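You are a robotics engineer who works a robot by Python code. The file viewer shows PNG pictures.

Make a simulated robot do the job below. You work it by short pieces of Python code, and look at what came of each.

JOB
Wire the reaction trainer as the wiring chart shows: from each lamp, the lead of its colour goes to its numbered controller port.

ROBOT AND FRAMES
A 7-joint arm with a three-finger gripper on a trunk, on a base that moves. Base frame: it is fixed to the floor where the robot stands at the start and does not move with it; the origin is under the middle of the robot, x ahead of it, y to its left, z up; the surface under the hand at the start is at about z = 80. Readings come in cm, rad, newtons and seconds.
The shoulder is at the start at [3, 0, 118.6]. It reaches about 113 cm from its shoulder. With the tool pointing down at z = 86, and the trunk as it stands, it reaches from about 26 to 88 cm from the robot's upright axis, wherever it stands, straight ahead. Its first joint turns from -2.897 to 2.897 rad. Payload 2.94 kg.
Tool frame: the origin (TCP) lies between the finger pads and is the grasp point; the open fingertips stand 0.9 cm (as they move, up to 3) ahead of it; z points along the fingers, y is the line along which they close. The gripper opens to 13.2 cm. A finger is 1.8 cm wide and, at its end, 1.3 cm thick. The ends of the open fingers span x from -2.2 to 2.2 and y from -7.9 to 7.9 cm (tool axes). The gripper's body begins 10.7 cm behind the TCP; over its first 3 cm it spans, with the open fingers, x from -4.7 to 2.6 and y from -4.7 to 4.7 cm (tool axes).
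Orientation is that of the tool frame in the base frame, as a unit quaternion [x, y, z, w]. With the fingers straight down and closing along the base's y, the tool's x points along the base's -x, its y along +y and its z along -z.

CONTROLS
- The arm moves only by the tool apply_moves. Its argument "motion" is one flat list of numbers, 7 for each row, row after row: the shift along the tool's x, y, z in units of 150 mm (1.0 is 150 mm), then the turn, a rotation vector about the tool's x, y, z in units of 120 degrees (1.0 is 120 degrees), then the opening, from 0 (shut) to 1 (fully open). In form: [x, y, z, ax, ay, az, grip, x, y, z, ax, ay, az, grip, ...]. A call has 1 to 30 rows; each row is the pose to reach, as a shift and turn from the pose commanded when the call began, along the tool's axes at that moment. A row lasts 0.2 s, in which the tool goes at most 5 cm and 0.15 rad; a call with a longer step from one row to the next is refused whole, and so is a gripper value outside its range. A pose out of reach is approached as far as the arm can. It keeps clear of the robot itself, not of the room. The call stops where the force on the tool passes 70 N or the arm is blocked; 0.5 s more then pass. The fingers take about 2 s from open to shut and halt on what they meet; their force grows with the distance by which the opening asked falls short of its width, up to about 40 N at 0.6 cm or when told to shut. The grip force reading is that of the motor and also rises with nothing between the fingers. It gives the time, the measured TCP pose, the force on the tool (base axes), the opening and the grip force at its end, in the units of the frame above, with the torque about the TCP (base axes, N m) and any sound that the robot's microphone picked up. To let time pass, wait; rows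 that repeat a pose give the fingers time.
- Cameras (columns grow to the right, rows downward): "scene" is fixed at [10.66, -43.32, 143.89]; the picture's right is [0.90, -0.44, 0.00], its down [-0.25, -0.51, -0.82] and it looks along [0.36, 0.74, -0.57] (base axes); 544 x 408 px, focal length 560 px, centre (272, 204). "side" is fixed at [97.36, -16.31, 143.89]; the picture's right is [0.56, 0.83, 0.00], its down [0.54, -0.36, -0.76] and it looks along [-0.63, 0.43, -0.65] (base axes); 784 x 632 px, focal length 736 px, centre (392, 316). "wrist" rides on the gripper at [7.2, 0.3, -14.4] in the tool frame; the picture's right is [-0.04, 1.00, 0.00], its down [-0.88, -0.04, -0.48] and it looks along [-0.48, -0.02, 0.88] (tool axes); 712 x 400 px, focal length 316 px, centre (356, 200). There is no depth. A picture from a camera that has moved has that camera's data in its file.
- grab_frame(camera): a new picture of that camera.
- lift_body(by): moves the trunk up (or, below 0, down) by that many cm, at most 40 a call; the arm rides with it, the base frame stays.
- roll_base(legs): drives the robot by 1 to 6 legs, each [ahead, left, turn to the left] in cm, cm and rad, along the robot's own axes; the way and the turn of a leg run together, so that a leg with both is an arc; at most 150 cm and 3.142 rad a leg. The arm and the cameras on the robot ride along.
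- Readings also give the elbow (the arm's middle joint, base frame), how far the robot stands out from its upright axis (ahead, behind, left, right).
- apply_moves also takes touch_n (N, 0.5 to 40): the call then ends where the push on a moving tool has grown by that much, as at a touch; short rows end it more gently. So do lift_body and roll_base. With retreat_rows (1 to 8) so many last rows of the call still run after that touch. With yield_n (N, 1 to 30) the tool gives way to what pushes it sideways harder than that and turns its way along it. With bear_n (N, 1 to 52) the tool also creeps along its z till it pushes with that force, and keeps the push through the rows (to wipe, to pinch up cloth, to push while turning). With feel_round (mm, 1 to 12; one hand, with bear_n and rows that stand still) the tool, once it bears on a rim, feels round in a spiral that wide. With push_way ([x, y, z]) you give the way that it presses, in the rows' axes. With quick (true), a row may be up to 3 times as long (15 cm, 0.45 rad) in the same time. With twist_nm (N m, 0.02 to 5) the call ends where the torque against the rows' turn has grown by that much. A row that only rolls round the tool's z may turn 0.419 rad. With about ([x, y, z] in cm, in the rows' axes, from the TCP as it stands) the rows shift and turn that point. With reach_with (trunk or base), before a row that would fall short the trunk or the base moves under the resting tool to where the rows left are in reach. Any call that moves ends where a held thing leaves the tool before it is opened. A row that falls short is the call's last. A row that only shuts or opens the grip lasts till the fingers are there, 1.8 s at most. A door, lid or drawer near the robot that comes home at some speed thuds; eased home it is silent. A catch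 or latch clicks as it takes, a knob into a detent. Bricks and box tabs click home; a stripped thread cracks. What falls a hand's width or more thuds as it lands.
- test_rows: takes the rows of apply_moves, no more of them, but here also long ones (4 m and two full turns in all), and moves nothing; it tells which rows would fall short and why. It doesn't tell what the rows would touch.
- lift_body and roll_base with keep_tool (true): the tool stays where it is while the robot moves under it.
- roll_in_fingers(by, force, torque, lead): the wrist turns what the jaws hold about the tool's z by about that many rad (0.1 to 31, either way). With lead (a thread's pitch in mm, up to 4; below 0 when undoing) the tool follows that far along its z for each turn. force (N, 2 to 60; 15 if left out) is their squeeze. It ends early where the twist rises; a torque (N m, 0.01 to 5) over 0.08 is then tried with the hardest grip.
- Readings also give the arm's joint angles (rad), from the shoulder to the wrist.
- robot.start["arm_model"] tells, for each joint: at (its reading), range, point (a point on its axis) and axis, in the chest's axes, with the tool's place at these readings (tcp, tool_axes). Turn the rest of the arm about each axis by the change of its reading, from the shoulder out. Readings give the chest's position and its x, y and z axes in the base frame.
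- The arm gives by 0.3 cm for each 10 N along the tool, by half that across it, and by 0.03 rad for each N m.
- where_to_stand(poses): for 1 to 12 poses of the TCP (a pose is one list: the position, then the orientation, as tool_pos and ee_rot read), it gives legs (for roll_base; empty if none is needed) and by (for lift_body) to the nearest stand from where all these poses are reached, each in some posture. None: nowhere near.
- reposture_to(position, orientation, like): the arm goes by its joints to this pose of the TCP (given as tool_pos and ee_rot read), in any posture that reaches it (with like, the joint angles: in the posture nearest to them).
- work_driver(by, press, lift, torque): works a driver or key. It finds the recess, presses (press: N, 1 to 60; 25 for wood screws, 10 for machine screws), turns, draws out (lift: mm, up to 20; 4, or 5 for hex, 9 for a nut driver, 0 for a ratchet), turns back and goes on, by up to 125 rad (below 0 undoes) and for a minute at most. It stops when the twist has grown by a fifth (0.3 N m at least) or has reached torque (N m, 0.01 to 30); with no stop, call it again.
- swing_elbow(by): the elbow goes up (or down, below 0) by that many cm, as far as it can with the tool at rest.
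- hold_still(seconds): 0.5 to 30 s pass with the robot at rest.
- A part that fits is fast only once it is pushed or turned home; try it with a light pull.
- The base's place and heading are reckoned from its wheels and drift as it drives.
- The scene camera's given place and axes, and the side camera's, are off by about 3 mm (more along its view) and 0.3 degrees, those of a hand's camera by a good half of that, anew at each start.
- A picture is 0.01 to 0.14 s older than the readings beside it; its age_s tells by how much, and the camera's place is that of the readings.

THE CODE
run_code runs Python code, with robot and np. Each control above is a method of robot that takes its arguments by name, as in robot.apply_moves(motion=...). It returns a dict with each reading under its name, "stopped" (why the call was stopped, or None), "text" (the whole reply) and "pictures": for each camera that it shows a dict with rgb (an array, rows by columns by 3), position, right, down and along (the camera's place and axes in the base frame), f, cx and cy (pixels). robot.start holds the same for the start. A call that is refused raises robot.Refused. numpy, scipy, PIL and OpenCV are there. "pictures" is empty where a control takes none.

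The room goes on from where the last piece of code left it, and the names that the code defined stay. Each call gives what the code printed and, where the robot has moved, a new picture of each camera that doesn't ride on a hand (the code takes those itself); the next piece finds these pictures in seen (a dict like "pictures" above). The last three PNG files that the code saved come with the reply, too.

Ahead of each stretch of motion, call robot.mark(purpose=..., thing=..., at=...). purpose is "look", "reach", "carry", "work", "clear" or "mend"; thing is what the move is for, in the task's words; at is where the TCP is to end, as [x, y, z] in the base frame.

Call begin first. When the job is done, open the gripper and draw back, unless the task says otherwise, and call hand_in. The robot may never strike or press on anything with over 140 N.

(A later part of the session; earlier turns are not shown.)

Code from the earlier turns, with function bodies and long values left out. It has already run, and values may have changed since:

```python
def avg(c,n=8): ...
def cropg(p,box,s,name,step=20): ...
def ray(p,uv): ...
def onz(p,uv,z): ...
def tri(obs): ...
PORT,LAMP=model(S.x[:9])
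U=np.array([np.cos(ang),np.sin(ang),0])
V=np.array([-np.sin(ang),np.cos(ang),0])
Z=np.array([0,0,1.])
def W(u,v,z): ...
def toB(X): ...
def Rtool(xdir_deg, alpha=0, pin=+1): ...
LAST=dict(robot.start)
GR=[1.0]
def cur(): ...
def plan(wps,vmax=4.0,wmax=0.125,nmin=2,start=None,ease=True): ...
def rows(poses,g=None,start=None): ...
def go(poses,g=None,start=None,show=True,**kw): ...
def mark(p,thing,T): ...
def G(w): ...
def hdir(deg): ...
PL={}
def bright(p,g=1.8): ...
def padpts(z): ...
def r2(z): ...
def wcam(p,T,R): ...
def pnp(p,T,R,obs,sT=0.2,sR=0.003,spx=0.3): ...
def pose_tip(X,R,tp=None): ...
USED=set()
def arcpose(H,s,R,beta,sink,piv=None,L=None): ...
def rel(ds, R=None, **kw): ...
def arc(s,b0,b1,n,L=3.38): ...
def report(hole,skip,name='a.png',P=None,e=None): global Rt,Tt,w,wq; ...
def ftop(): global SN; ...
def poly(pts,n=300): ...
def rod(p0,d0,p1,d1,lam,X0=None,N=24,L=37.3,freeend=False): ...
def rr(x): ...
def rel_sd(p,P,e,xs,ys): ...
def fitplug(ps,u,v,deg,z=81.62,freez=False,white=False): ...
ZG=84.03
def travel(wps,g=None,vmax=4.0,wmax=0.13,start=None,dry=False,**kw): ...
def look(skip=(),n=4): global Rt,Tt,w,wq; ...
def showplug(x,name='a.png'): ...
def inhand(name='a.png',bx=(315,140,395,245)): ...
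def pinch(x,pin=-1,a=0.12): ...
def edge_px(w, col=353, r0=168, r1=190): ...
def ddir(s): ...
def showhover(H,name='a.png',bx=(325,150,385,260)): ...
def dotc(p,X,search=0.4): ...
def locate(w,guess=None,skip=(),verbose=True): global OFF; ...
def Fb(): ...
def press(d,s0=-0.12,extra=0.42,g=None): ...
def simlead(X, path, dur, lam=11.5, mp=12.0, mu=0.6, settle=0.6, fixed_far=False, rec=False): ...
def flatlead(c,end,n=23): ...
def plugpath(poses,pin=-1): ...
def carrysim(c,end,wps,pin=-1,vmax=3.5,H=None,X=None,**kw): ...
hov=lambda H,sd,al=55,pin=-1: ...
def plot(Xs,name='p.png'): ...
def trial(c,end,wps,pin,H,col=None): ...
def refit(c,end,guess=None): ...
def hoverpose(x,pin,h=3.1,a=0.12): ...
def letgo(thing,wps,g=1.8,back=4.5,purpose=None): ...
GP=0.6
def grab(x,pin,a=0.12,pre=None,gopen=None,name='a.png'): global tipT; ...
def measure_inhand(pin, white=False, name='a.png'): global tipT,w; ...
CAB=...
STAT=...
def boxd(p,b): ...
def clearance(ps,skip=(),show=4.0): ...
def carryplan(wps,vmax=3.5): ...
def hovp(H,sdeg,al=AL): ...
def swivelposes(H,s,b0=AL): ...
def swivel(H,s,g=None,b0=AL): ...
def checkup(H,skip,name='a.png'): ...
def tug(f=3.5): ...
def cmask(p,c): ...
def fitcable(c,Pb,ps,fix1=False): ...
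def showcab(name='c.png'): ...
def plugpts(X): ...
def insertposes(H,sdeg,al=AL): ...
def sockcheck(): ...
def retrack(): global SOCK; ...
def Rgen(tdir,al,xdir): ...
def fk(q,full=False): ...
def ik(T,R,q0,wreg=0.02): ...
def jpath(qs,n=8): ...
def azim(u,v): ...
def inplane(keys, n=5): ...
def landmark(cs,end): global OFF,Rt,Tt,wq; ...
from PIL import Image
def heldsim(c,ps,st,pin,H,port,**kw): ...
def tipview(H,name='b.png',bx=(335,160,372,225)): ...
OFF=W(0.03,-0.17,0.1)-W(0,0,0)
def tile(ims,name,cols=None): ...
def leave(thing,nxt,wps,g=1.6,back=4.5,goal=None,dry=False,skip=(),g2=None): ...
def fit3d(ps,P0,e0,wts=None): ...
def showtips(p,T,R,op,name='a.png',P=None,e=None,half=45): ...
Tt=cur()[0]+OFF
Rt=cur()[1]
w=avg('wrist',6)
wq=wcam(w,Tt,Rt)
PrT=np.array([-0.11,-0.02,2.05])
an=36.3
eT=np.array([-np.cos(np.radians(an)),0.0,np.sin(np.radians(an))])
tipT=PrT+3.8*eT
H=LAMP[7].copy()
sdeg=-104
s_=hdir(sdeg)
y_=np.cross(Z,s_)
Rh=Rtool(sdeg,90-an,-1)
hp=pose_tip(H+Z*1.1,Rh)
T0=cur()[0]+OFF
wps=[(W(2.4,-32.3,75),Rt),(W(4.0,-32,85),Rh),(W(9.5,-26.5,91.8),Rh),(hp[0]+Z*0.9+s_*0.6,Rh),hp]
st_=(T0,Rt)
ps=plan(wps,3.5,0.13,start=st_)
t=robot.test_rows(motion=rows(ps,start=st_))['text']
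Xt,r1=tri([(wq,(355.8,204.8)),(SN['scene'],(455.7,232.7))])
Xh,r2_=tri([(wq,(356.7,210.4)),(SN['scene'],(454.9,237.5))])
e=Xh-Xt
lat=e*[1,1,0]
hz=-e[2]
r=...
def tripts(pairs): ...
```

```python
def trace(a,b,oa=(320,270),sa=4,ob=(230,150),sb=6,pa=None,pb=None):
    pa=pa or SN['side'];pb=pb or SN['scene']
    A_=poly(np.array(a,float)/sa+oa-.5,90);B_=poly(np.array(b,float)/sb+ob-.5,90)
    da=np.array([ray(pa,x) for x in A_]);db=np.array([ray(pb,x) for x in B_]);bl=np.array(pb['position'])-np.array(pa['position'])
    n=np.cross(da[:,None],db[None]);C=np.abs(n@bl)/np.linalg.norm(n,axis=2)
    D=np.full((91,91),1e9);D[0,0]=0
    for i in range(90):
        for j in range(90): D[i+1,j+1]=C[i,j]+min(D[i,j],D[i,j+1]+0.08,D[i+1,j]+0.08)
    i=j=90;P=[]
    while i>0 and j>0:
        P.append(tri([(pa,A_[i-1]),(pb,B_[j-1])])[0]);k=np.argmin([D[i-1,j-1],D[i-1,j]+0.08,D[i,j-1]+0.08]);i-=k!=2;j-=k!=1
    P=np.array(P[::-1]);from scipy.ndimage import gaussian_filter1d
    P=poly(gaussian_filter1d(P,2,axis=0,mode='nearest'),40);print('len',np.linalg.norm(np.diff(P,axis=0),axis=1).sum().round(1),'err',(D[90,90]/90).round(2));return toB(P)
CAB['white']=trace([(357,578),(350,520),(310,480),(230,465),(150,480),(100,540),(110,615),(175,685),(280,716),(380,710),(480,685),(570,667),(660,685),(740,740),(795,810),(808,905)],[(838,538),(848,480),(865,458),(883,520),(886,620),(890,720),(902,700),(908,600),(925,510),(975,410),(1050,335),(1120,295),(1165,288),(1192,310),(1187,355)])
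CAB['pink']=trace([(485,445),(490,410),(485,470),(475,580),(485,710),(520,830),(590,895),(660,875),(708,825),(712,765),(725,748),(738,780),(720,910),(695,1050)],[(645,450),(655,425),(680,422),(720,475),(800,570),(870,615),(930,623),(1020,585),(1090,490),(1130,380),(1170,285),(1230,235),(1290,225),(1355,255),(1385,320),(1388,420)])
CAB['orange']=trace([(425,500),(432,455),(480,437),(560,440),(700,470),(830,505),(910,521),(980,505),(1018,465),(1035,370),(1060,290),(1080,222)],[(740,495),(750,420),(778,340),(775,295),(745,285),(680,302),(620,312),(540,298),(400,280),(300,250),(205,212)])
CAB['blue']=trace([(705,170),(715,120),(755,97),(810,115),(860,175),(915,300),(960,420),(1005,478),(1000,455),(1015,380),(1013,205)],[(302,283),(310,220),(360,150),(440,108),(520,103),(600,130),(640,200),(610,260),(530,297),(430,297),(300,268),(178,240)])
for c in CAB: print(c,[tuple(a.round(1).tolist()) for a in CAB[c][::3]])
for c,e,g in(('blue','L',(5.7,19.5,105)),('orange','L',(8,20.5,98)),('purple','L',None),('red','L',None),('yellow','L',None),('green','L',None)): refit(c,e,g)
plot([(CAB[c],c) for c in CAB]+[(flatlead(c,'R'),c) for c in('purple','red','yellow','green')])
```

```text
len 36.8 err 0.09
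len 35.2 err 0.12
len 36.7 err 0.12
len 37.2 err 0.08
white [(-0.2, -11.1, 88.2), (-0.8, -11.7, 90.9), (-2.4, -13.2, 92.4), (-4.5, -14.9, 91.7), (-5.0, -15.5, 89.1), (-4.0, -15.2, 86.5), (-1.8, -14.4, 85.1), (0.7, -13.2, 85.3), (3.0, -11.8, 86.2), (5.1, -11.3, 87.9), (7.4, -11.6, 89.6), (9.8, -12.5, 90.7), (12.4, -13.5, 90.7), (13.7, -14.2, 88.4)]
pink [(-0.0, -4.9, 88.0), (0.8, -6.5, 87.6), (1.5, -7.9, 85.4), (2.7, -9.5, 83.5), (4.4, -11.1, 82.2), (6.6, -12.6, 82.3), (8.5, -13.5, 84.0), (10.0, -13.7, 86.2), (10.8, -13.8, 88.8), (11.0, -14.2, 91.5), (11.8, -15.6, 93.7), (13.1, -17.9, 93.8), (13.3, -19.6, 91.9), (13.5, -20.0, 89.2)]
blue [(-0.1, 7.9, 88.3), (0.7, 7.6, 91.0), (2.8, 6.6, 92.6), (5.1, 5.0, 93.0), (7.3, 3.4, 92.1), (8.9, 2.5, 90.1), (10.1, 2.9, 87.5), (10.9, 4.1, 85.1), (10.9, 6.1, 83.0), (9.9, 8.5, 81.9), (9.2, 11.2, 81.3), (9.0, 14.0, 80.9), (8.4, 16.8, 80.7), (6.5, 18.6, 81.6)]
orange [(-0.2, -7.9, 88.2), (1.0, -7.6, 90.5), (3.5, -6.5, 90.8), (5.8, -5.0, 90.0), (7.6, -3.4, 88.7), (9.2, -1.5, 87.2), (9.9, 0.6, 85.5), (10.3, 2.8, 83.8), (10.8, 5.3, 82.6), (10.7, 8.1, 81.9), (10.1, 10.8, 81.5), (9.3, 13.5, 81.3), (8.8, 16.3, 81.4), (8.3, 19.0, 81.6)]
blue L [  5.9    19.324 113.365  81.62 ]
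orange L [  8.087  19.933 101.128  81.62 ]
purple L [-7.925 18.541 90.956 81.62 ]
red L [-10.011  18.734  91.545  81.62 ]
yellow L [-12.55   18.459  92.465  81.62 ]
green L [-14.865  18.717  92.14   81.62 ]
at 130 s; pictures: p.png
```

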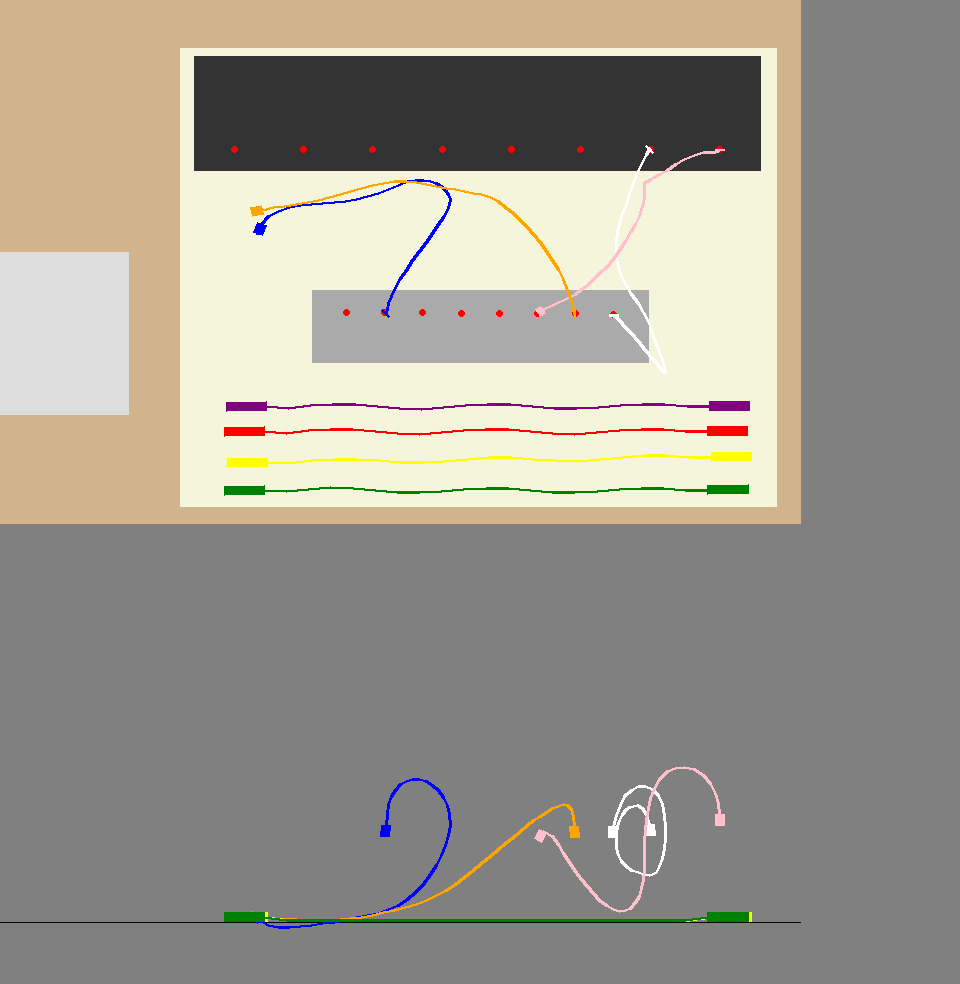

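```python
H=PORT[3].copy();tipT=np.array([-3.92,-0.06,2.4])
cands={
 'A':[(W(-9.5,-17,92),Rtool(-115,10,-1)),(W(-8,-8,94),Rtool(-135,35,-1)),(W(-3,-1,92.5),Rtool(-135,52,-1)),hovp(H,-135)],
 'B':[(W(-11,-17.5,92),Rtool(-135,10,-1)),(W(-11,-8,94),Rtool(-160,35,-1)),(W(-4,0,92.5),Rtool(-150,52,-1)),hovp(H,-150)],
 'C':[(W(-8.5,-18.5,92),Rtool(-90,35,-1)),(W(-7,-9,94),Rtool(-110,55,-1)),(W(-2.5,-1,92.5),Rtool(-130,55,-1)),hovp(H,-135)]}
out=[]
for (k,wp),col in zip(cands.items(),('red','cyan','yellow')):
    print(k);trial('purple','R',wp,-1,H,col)
    R0=Rtool(-90,0,-1);T0=W(-7.85,-19.75,84);ps=plan([(T0+Z*3,R0)]+wp,3.5,0.13,start=(T0,R0));clearance(ps+insertposes(H,-135 if k!='B' else -150),show=3)
plot(out+[(CAB[c],c) for c in CAB])
```

```text
A
purple 0 free rear [-4.  20.3 81.6] dir 175 top 93.7
purple 1 free rear [-3.6 20.9 81.6] dir 164 top 93.7
{'white': (1.7, 'fing', 4.5), 'pink': (2.2, 'fing2', 20.0), 'blue': (2.8, 'thumb', 15.0), 'panel': (0.4, 'fing', 20.0), 'p6': (1.7, 'fing2', 20.0), 'p2': (2.7, 'thumb', 16.0)}
B
purple 0 free rear [-4.8 21.3 81.6] dir 172 top 93.6
purple 1 free rear [-4.8 21.8 81.6] dir 166 top 93.6
{'white': (2.1, 'fing2', 0.0), 'panel': (0.4, 'fing', 24.0), 'p6': (2.6, 'fing2', 23.5)}
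C
purple 0 free rear [-13.9  22.6  81.6] dir 175 top 93.7
purple 1 free rear [-8.1 18.1 81.6] dir 75 top 93.9
{'white': (1.5, 'fing2', 8.0), 'pink': (2.2, 'fing2', 21.0), 'blue': (2.8, 'thumb', 16.0), 'panel': (0.4, 'fing', 21.0), 'p6': (1.7, 'fing2', 21.0), 'p2': (2.7, 'thumb', 17.0)}
at 130 s; pictures: p.png
```

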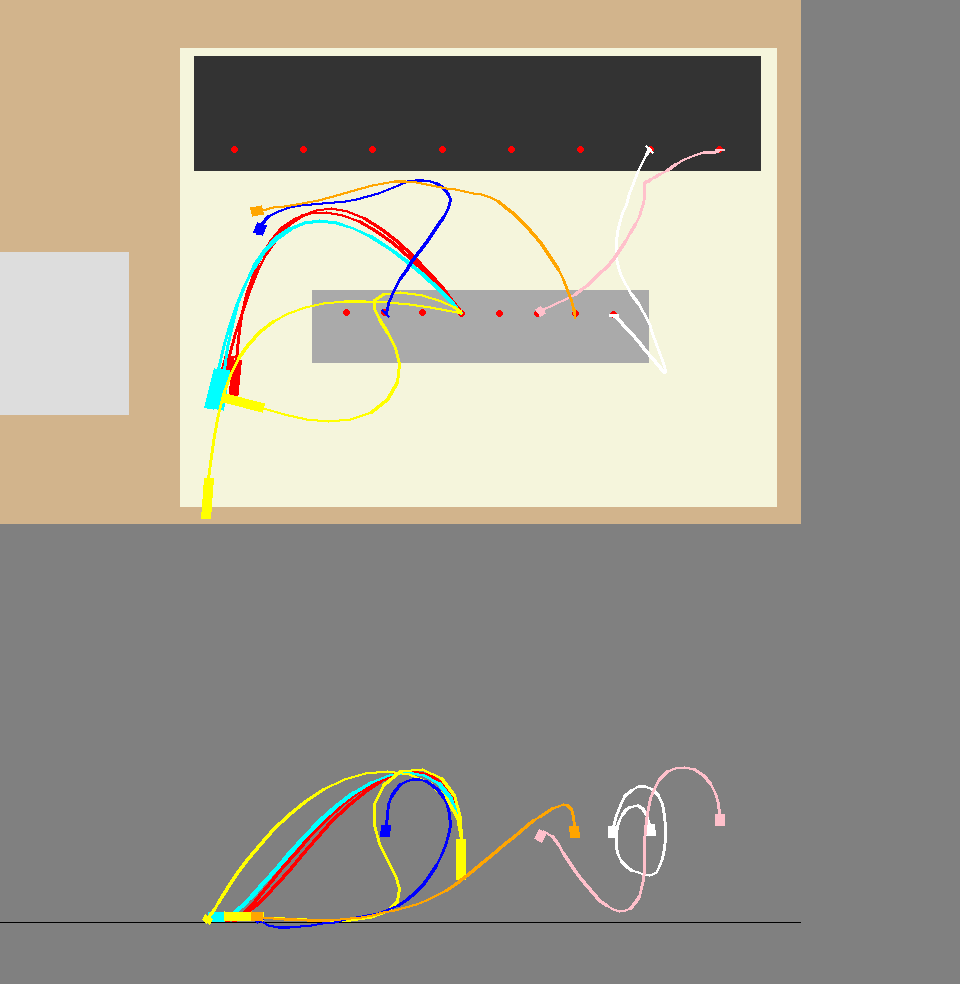

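```python
cands={
 'D':[(W(-8.3,-17.5,91),Rtool(-68,8,-1)),(W(-6.5,-8,93.5),Rtool(-72,32,-1)),(W(-2.3,-1,92.8),Rtool(-110,50,-1)),hovp(H,-130)],
 'E':[(W(-8.3,-17.5,90),Rtool(-75,0,-1)),(W(-6.5,-8,92),Rtool(-80,15,-1)),(W(-2.3,-1,92.8),Rtool(-110,42,-1)),hovp(H,-130)],
 'F':[(W(-8.3,-17.5,90),Rtool(-60,0,-1)),(W(-6,-8,92),Rtool(-55,15,-1)),(W(-2.0,-1,92.8),Rtool(-100,42,-1)),hovp(H,-130)]}
out=[]
for (k,wp),col in zip(cands.items(),('red','cyan','yellow')):
    print(k);trial('purple','R',wp,-1,H,col)
    R0=Rtool(-90,0,-1);T0=W(-7.85,-19.75,84);ps=plan([(T0+Z*3,R0)]+wp,3.5,0.13,start=(T0,R0));clearance(ps+insertposes(H,-130),show=3);print(len(ps))
plot(out+[(CAB[c],c) for c in CAB])
```

```text
D
purple 0 free rear [-5.5 20.9 81.6] dir 35 top 93.6
purple 1 free rear [-1.  19.8 81.6] dir 168 top 93.7
{'white': (0.4, 'fing2', 5.5), 'pink': (1.8, 'fing2', 23.0), 'blue': (2.5, 'thumb', 17.0), 'orange': (2.9, 'pf1', 23.0), 'panel': (0.4, 'fing', 23.0), 'p6': (1.4, 'fing2', 23.0), 'p2': (2.6, 'thumb', 19.0)}
18
E
purple 0 free rear [-4.8 27.2 81.3] dir 54 top 93.4
purple 1 free rear [-0.6 19.7 81.6] dir 172 top 93.7
{'white': (0.4, 'fing2', 4.0), 'pink': (1.8, 'fing2', 22.0), 'blue': (2.5, 'thumb', 16.0), 'orange': (2.9, 'pf1', 22.0), 'panel': (0.4, 'fing', 22.0), 'p6': (1.4, 'fing2', 22.0), 'p2': (2.6, 'thumb', 18.0)}
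17
F
purple 0 free rear [-4.9 21.7 81.6] dir 36 top 93.6
purple 1 free rear [-1.  20.1 81.6] dir 166 top 93.7
{'white': (-0.1, 'fing2', 6.0), 'pink': (1.8, 'fing2', 27.0), 'blue': (2.5, 'thumb', 21.0), 'orange': (2.8, 'fing2', 9.5), 'panel': (0.4, 'fing', 27.0), 'p6': (1.4, 'fing2', 27.0), 'p2': (2.6, 'thumb', 23.0)}
22
at 130 s; pictures: p.png
```

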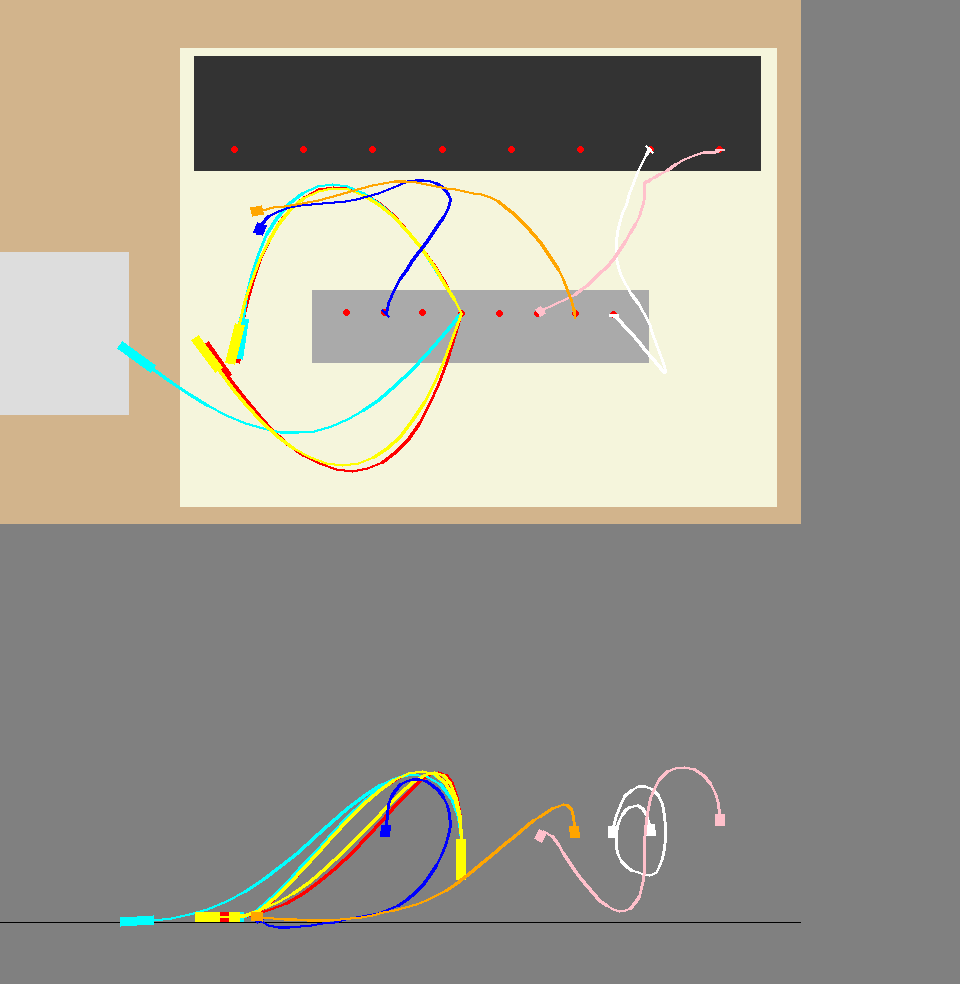

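```python
x=PL['purple','R'].copy();hv=hoverpose(x,-1);hv=(hv[0]-hdir(x[2])*0.7,hv[1])
wps=[(W(5,-26,92.5),Rtool(-99,36,-1)),(W(-4.5,-22.5,91),Rtool(-92,10,-1)),hv]
r=leave("pink lead's plug","purple lead's right plug",wps,g=1.55,goal=hoverpose(x,-1,0)[0],skip=('l8',))
look();landmark(['red','yellow','green'],'R')
x=fitplug([wq],*PL['purple','R'][:3]);xn=fitplug([wq],*PL['red','R'][:3]);print(x,xn);showplug(x)
Image.fromarray(w['rgb']).save('w.png')
```

```text
{'white': (1.4, 'fing2', 7.0), 'panel': (3.4, 'fing', 7.0)}
14 every row is in reach
t 135.8 TCP(b) [ -7.799 -18.961  86.85 ] F(b) [ 1.242  0.887 -0.1  ] M [-0.01, 0.04, -0.04] open 1.57 gf 0.1 q [-0.063, 0.225, 0.805, 1.63, 0.012, 0.476, 1.223] stop None
    joints allow a turn about the tool's z of: [1.745, -4.189]
no sockets
landmarks: off(b) [-0.293 -0.813 -0.935] res 0.34
[ -8.266 -19.989 -90.119  81.62 ] [  -9.421  -20.882 -104.13    81.62 ]
at 136 s; pictures: scene, side, a.png, w.png
```

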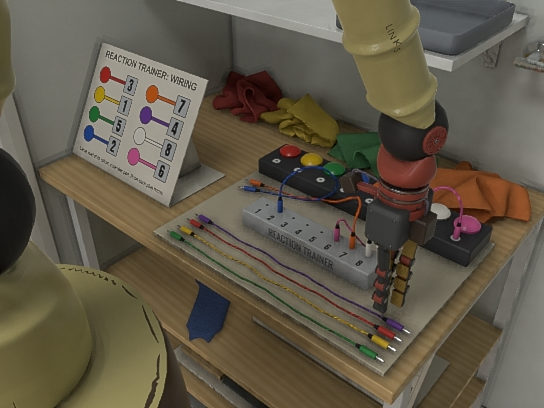

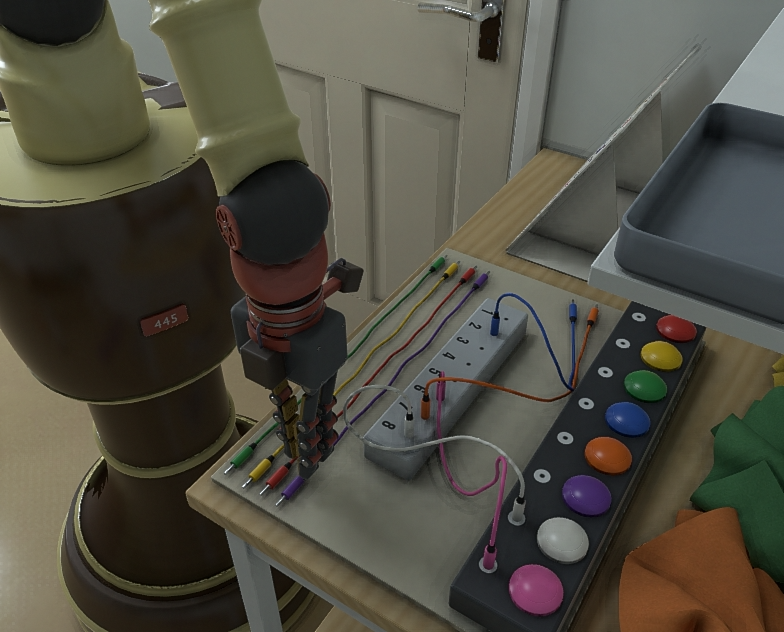

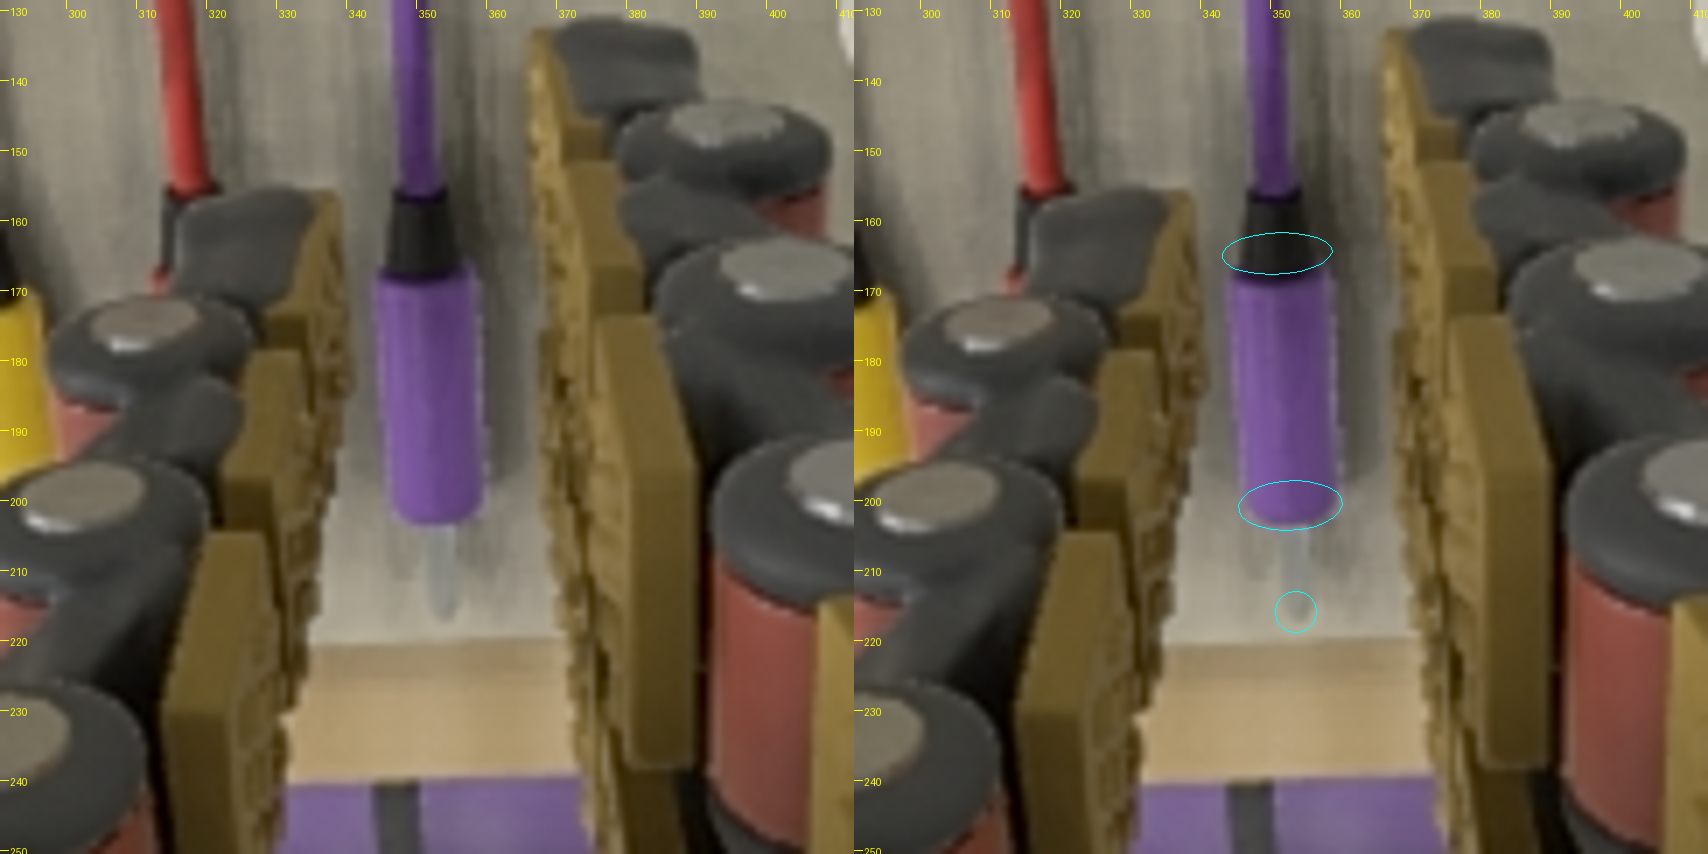

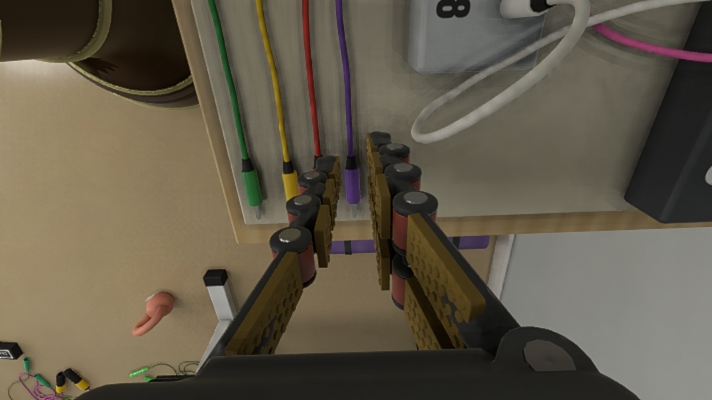

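```python
ftop();retrack()
for c in('purple','red','yellow','green'): refit(c,'R')
OFF=W(0.25,0,0.3)-W(0,0,0);Tt=cur()[0]+OFF;Rt=cur()[1];wq=wcam(w,Tt,Rt)
landmark(['purple','green'],'R')
x=fitplug([wq],*PL['purple','R'][:3]);print(x,toB(Tt));showplug(x)
for px in[(317.5,155.5),(315.5,130),(350,156.5),(349,130)]: print(px,toB(onz(wq,px,81.55)).round(2))
for px in[(315,171),(333,156),(339,157),(316,158)]: print(px,((onz(wq,px,Tt[2]-2.9)-Tt)@Rt).round(2))
```

```text
p 4 shift [-0.1  -0.02] turn deg -0.42 res 0.034
l 6 shift [-0.  0.] turn deg -0.0 res 0.001
purple R [ -7.883 -19.876 -89.276  81.62 ]
red R [-10.031 -19.73  -90.084  81.62 ]
yellow R [-12.174 -20.022 -88.696  81.62 ]
green R [-14.897 -19.748 -89.557  81.62 ]
landmarks: off(b) [ 0.135 -0.085  0.294] res 0.01
[ -7.883 -19.883 -90.04   81.62 ] [ -7.664 -19.046  87.144]
(317.5, 155.5) [-10.08 -19.02  81.55]
(315.5, 130) [-10.03 -17.3   81.55]
(350, 156.5) [ -7.91 -19.2   81.55]
(349, 130) [ -7.88 -17.39  81.55]
(315, 171) [ 0.02 -2.29  2.89]
(333, 156) [ 0.91 -1.15  2.9 ]
(339, 157) [ 0.83 -0.81  2.9 ]
(316, 158) [ 0.83 -2.15  2.9 ]
at 136 s; pictures: a.png
```

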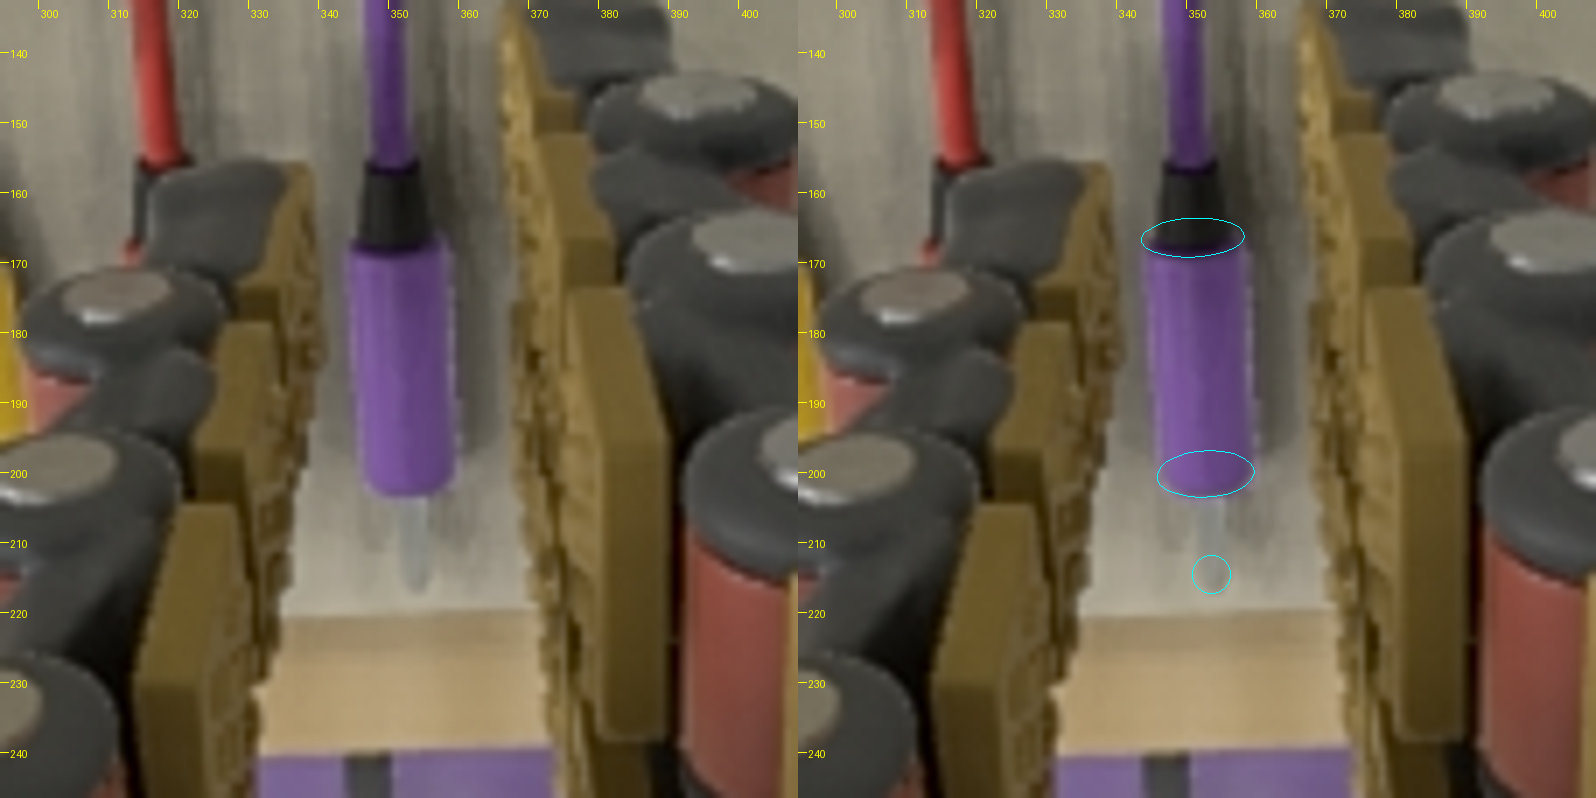

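```python
def slidein(x,pin,dn,side,lead=0.9,a=0.12,rel_n=0.0,op=None):
    # dn: distance to the neighbour's axis; side: +1/-1 tool y on which it lies; lead: how far that finger reaches ahead of the TCP
    op=op or LAST['opening'];R=Rtool(x[2],0,pin);e=hdir(x[2]);n=R[:,1]*side;P=W(x[0],x[1],ZG);h=Tt[2]-ZG
    def pose(front,inner,z): return (P+e*(front-lead)+n*(inner-op/2)+Z*z,R)
    land=(dn-1.3)/2-0.04;fin=min(dn-0.5-1.3-0.1,0.6);push=fin-0.36;b=min(-0.9,-0.75+rel_n)
    ps=[pose(b,land,h*0.66),pose(b,land,h*0.3),pose(b,land,0.35),pose(b+0.15,land,0.12),pose(-0.35,land-0.1,0.1),pose(-0.27,push,0.1),pose(-0.2,push+0.02,0.1),pose(0.05,fin,0.1),pose(lead*0.6,fin,0.1),pose(lead-a,fin,0.1)]
    return ps
ps=slidein(x,-1,2.16,-1,rel_n=-0.15);print([tuple(toB(p[0]).round(2).tolist()) for p in ps]);clearance(ps)
mark('reach',"purple lead's right plug",ps[-1][0])
r=go(ps,start=(Tt,Rt),touch_n=8)
Tt=cur()[0]+OFF;Rt=cur()[1];w=avg('wrist',4);wq=wcam(w,Tt,Rt)
x2=fitplug([wq],x[0]+0.4,x[1],x[2]-3);print(x2,(W(x2[0],x2[1],81.62)-Tt)@Rt);showplug(x2)
```

```text
[(-7.49, -18.08, 86.09), (-7.49, -18.08, 84.96), (-7.49, -18.08, 84.38), (-7.49, -18.23, 84.15), (-7.39, -18.63, 84.13), (-7.0, -18.71, 84.13), (-7.02, -18.78, 84.13), (-7.36, -19.03, 84.13), (-7.36, -19.52, 84.13), (-7.36, -19.76, 84.13)]
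{'white': (0.4, 'fing2', 0.0), 'panel': (2.1, 'fing2', 2.0)}
t 138.9 TCP(b) [ -7.462 -19.473  83.93 ] F(b) [-0.921  0.389  0.1  ] M [0.05, 0.02, -0.02] open 1.57 gf 0.1 q [-0.058, 0.29, 0.819, 1.588, -0.005, 0.445, 1.237] stop None
    joints allow a turn about the tool's z of: [1.745, -4.189]
[ -7.446 -19.831 -93.869  81.62 ] [-0.273 -0.107  2.605]
at 139 s; pictures: scene, side, a.png
```

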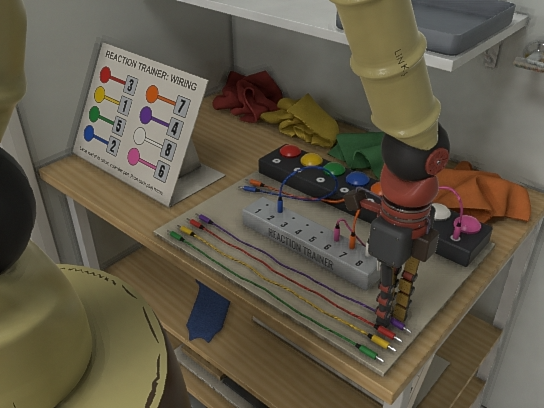

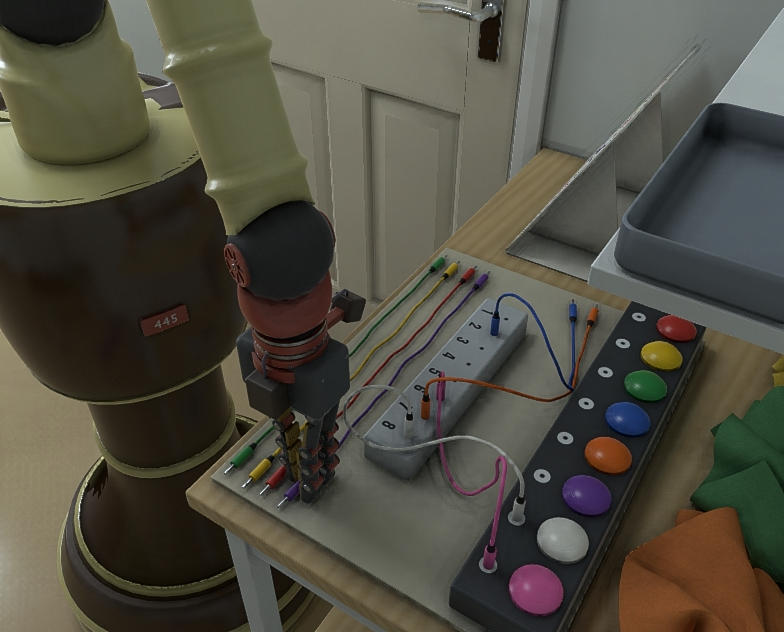

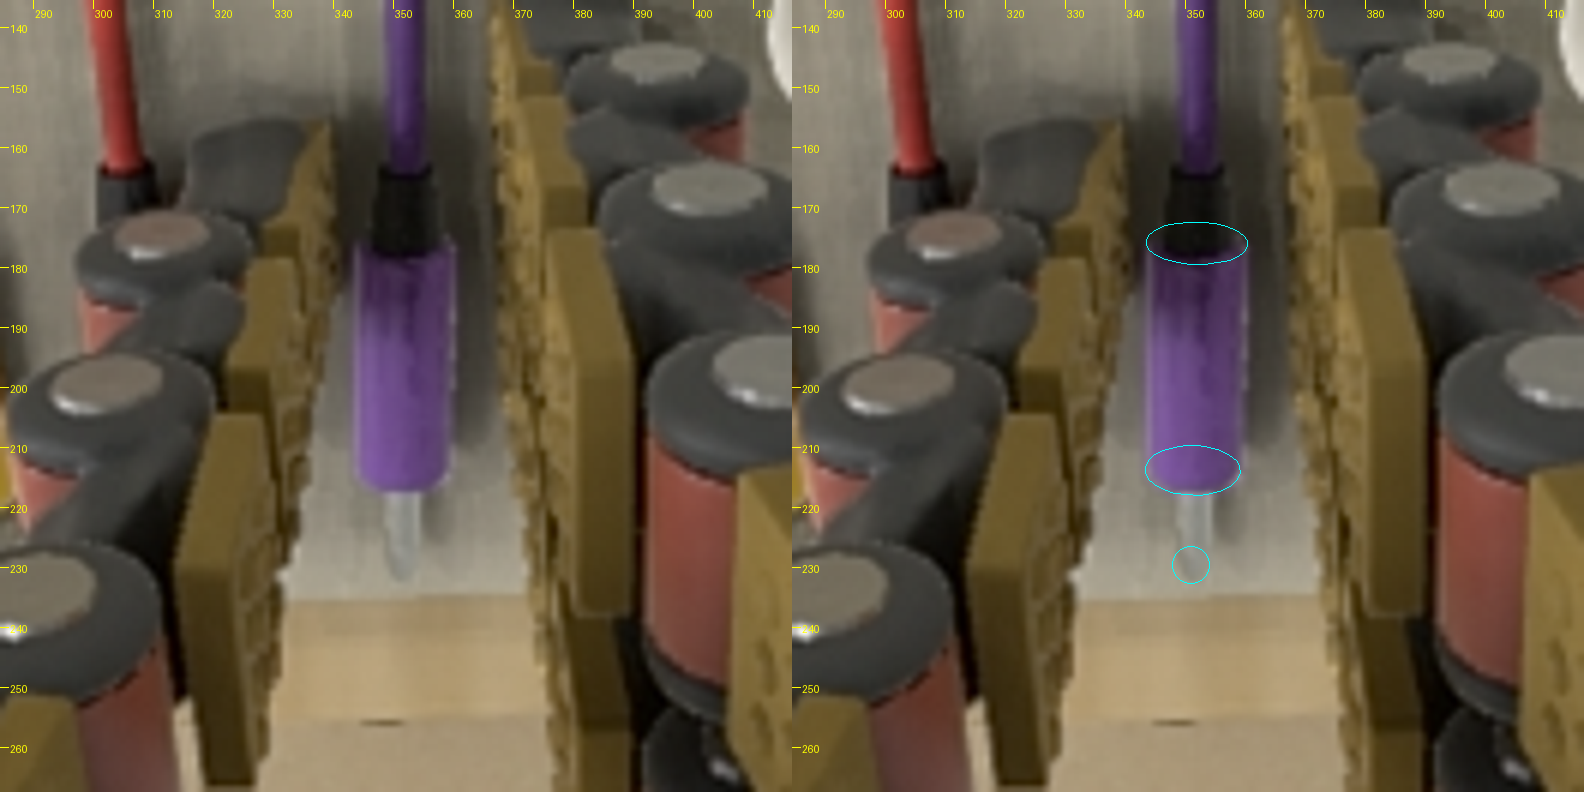

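```python
def close_on(x2,pin,a=0.12,white=False):
    R=Rt;Tg=W(x2[0],x2[1],ZG)-hdir(x2[2])*a;Tg=Tg+R[:,1]*0.5*((Tt-Tg)@R[:,1])
    ps=[(Tg+Z*0.04,R),(Tg-Z*0.04,R),(Tg-Z*0.09,R),(Tg-Z*0.1,R),(Tg-Z*0.1,R)]
    r=go(ps,[GR[0]]+[G(GP)]*4,start=(Tt,Rt));measure_inhand(pin,white=white)
close_on(x2,-1,a=0.15)
H=PORT[3].copy();sdeg=-150;s_=hdir(sdeg)
wps=[(W(-11,-17.5,92),Rtool(-130,10,-1)),(W(-10.5,-8,95),Rtool(-158,35,-1)),(W(-4,0,93),Rtool(-150,52,-1))]
hp=hovp(H,sdeg);ps,st_=carryplan(wps+[hp]);clearance(ps+insertposes(H,sdeg))
print(len(ps),robot.test_rows(motion=rows(ps+insertposes(H,sdeg)[1:],start=st_))['text'])
q=np.array(LAST['joint angles'])
for T,R in ps[::2]+[hp]:
    o=ik(T,R,q);q=o[0] if isinstance(o,tuple) else o;print(toB(T).round(1),np.round(q,2))
```

```text
t 140.4 TCP(b) [ -7.569 -19.753  83.74 ] F(b) [0.131 0.053 1.2  ] M [-0.02, -0.01, 0.0] open 0.96 gf 26.0 q [-0.056, 0.293, 0.82, 1.585, -0.012, 0.443, 1.241] stop None
    joints allow a turn about the tool's z of: [1.745, -4.189]
a 0.1714124951049678 tipT [-3.971 -0.06   2.4  ]
{'white': (2.2, 'fing2', 0.5), 'pink': (3.2, 'fing2', 24.0), 'blue': (3.2, 'thumb2', 19.0), 'panel': (0.4, 'fing', 24.0), 'p6': (2.6, 'fing2', 23.5), 'p2': (3.3, 'thumb', 20.0)}
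19 every row is in reach
[ -7.4 -19.8  85.1] [-0.06  0.28  0.81  1.59 -0.01  0.47  1.24]
[ -7.7 -19.7  88.5] [-0.04  0.22  0.78  1.62  0.06  0.52  1.29]
[ -9.  -18.9  90.3] [-0.01  0.15  0.79  1.68  0.18  0.51  1.39]
[-10.5 -17.9  91.5] [0.01 0.08 0.8  1.75 0.32 0.49 1.49]
[-11.5 -16.3  92.9] [ 0.05 -0.06  0.9   1.8   0.6   0.45  1.39]
[-11.6 -12.5  94.3] [ 0.03 -0.31  1.12  1.81  0.99  0.43  1.24]
[-10.5  -8.1  95. ] [-0.05 -0.6   1.4   1.78  1.37  0.4   1.14]
[-6.9 -2.9 94.1] [-0.13 -0.7   1.66  1.62  1.7   0.51  0.86]
[-2.1  1.1 92. ] [-0.2  -0.46  1.66  1.48  2.05  0.64  0.51]
[ 0.6  1.9 90.2] [-0.23 -0.33  1.66  1.37  2.14  0.66  0.45]
[ 0.6  1.9 90.2] [-0.23 -0.33  1.66  1.37  2.14  0.66  0.45]
at 140 s; pictures: scene, side, a.png
```

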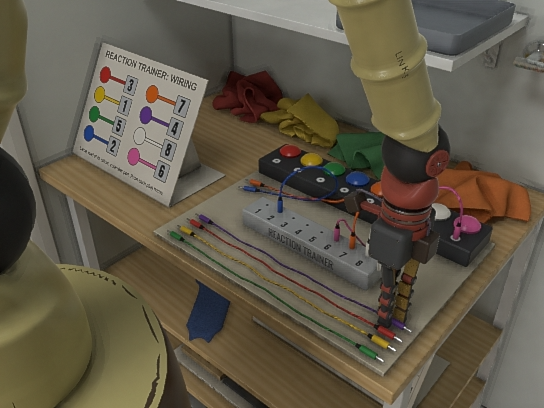

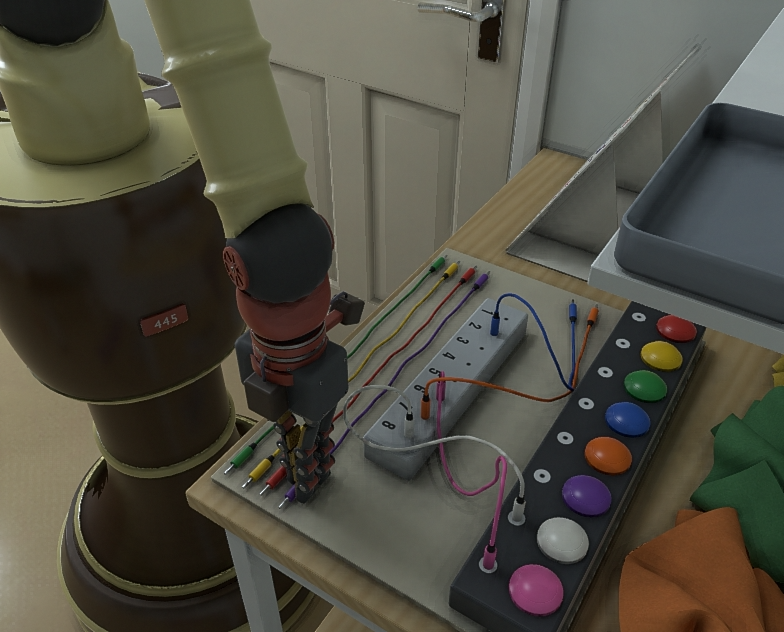

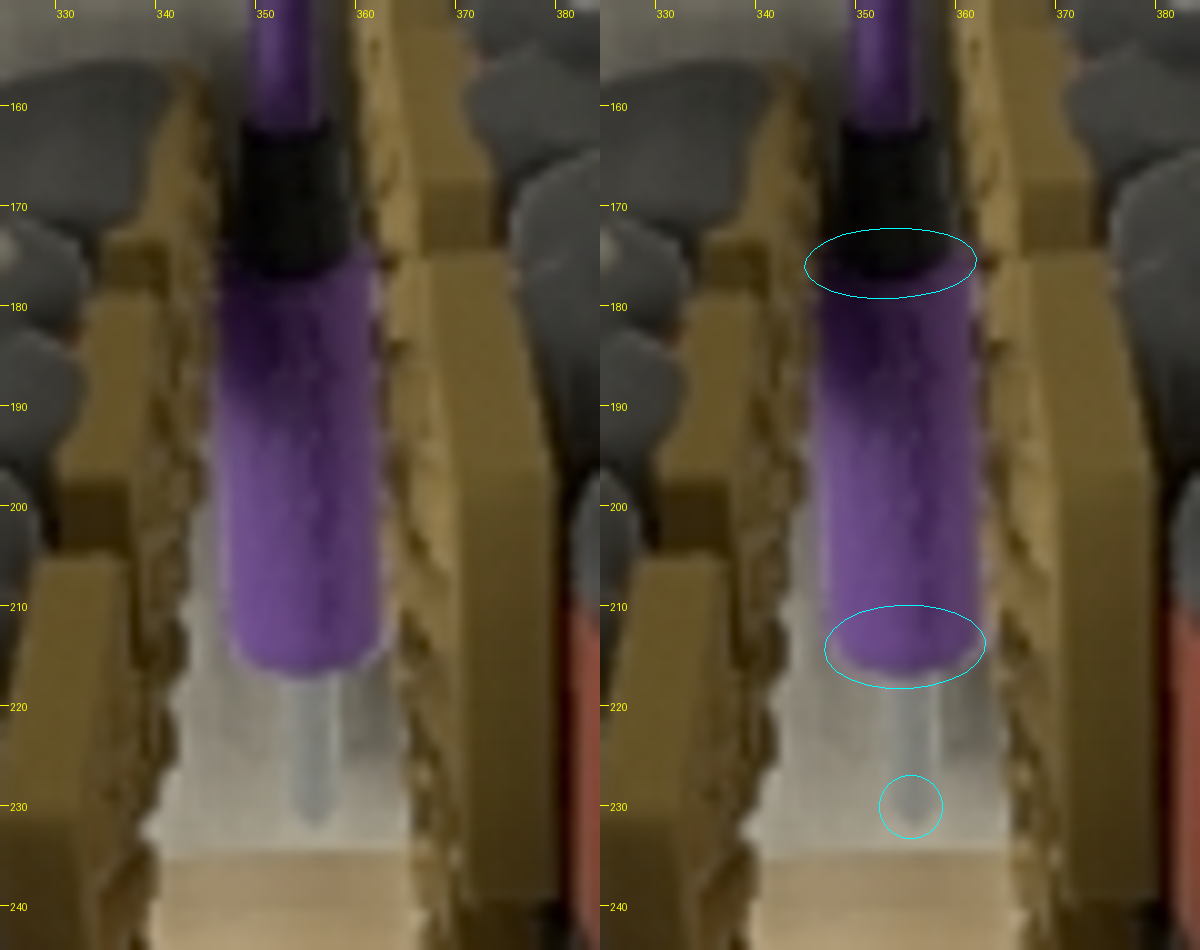

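```python
tipT=np.array([-3.91,-0.05,2.4])
wps=[(W(-10.3,-17.5,93),Rtool(-125,10,-1)),(W(-9.5,-8,97),Rtool(-155,30,-1)),(W(-3.2,0,94),Rtool(-150,50,-1))]
hp=hovp(H,sdeg);hp=(hp[0]+Z*0.15,hp[1]);ps,st_=carryplan(wps+[hp]);clearance(ps+insertposes(H,sdeg))
out=[];trial('purple','R',wps+[hp],-1,H)
t=robot.test_rows(motion=rows(ps+insertposes(H,sdeg)[1:],start=st_))['text'];print(len(ps),t)
if t.startswith('every'):
    mark('carry',"purple lead's plug to port 4",hp[0]);r=go(ps,start=st_)
    look();showhover(H);Image.fromarray(w['rgb']).save('w.png')
    y_=np.cross(Z,s_);print('tip-hole',[round(float((Tt+Rt@tipT-H)@a),2) for a in(s_,y_,Z)])
```

```text
{'white': (2.1, 'fing', 4.0), 'pink': (3.2, 'fing2', 23.0), 'blue': (3.1, 'fing', 16.5), 'panel': (0.4, 'fing', 23.0), 'p6': (2.6, 'fing2', 22.0), 'p2': (3.3, 'thumb', 19.0)}
purple 0 free rear [-4.3 21.  81.6] dir 171 top 93.6
purple 1 free rear [-4.9 21.8 81.6] dir 166 top 93.6
18 every row is in reach
t 144.4 TCP(b) [ 0.214  2.013 89.98 ] F(b) [-0.17  -0.145 -0.7  ] M [-0.03, 0.06, 0.0] open 0.96 gf 26.1 q [-0.227, -0.325, 1.651, 1.396, 2.155, 0.681, 0.417] stop None
    joints allow a turn about the tool's z of: [2.967, -3.316]
loc ['p1', 'p4', 'l1', 'l2', 'l3', 'l4', 'l5', 'l6'] dx [-0.01  -0.202 -0.088  0.002 -0.001  0.004] res 0.26 TCP [ 0.261  1.747 90.186] off(b) [ 0.048 -0.267  0.206]
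tip-hole [-0.13, -0.01, 0.9]
at 145 s; pictures: scene, side, a.png, w.png
```

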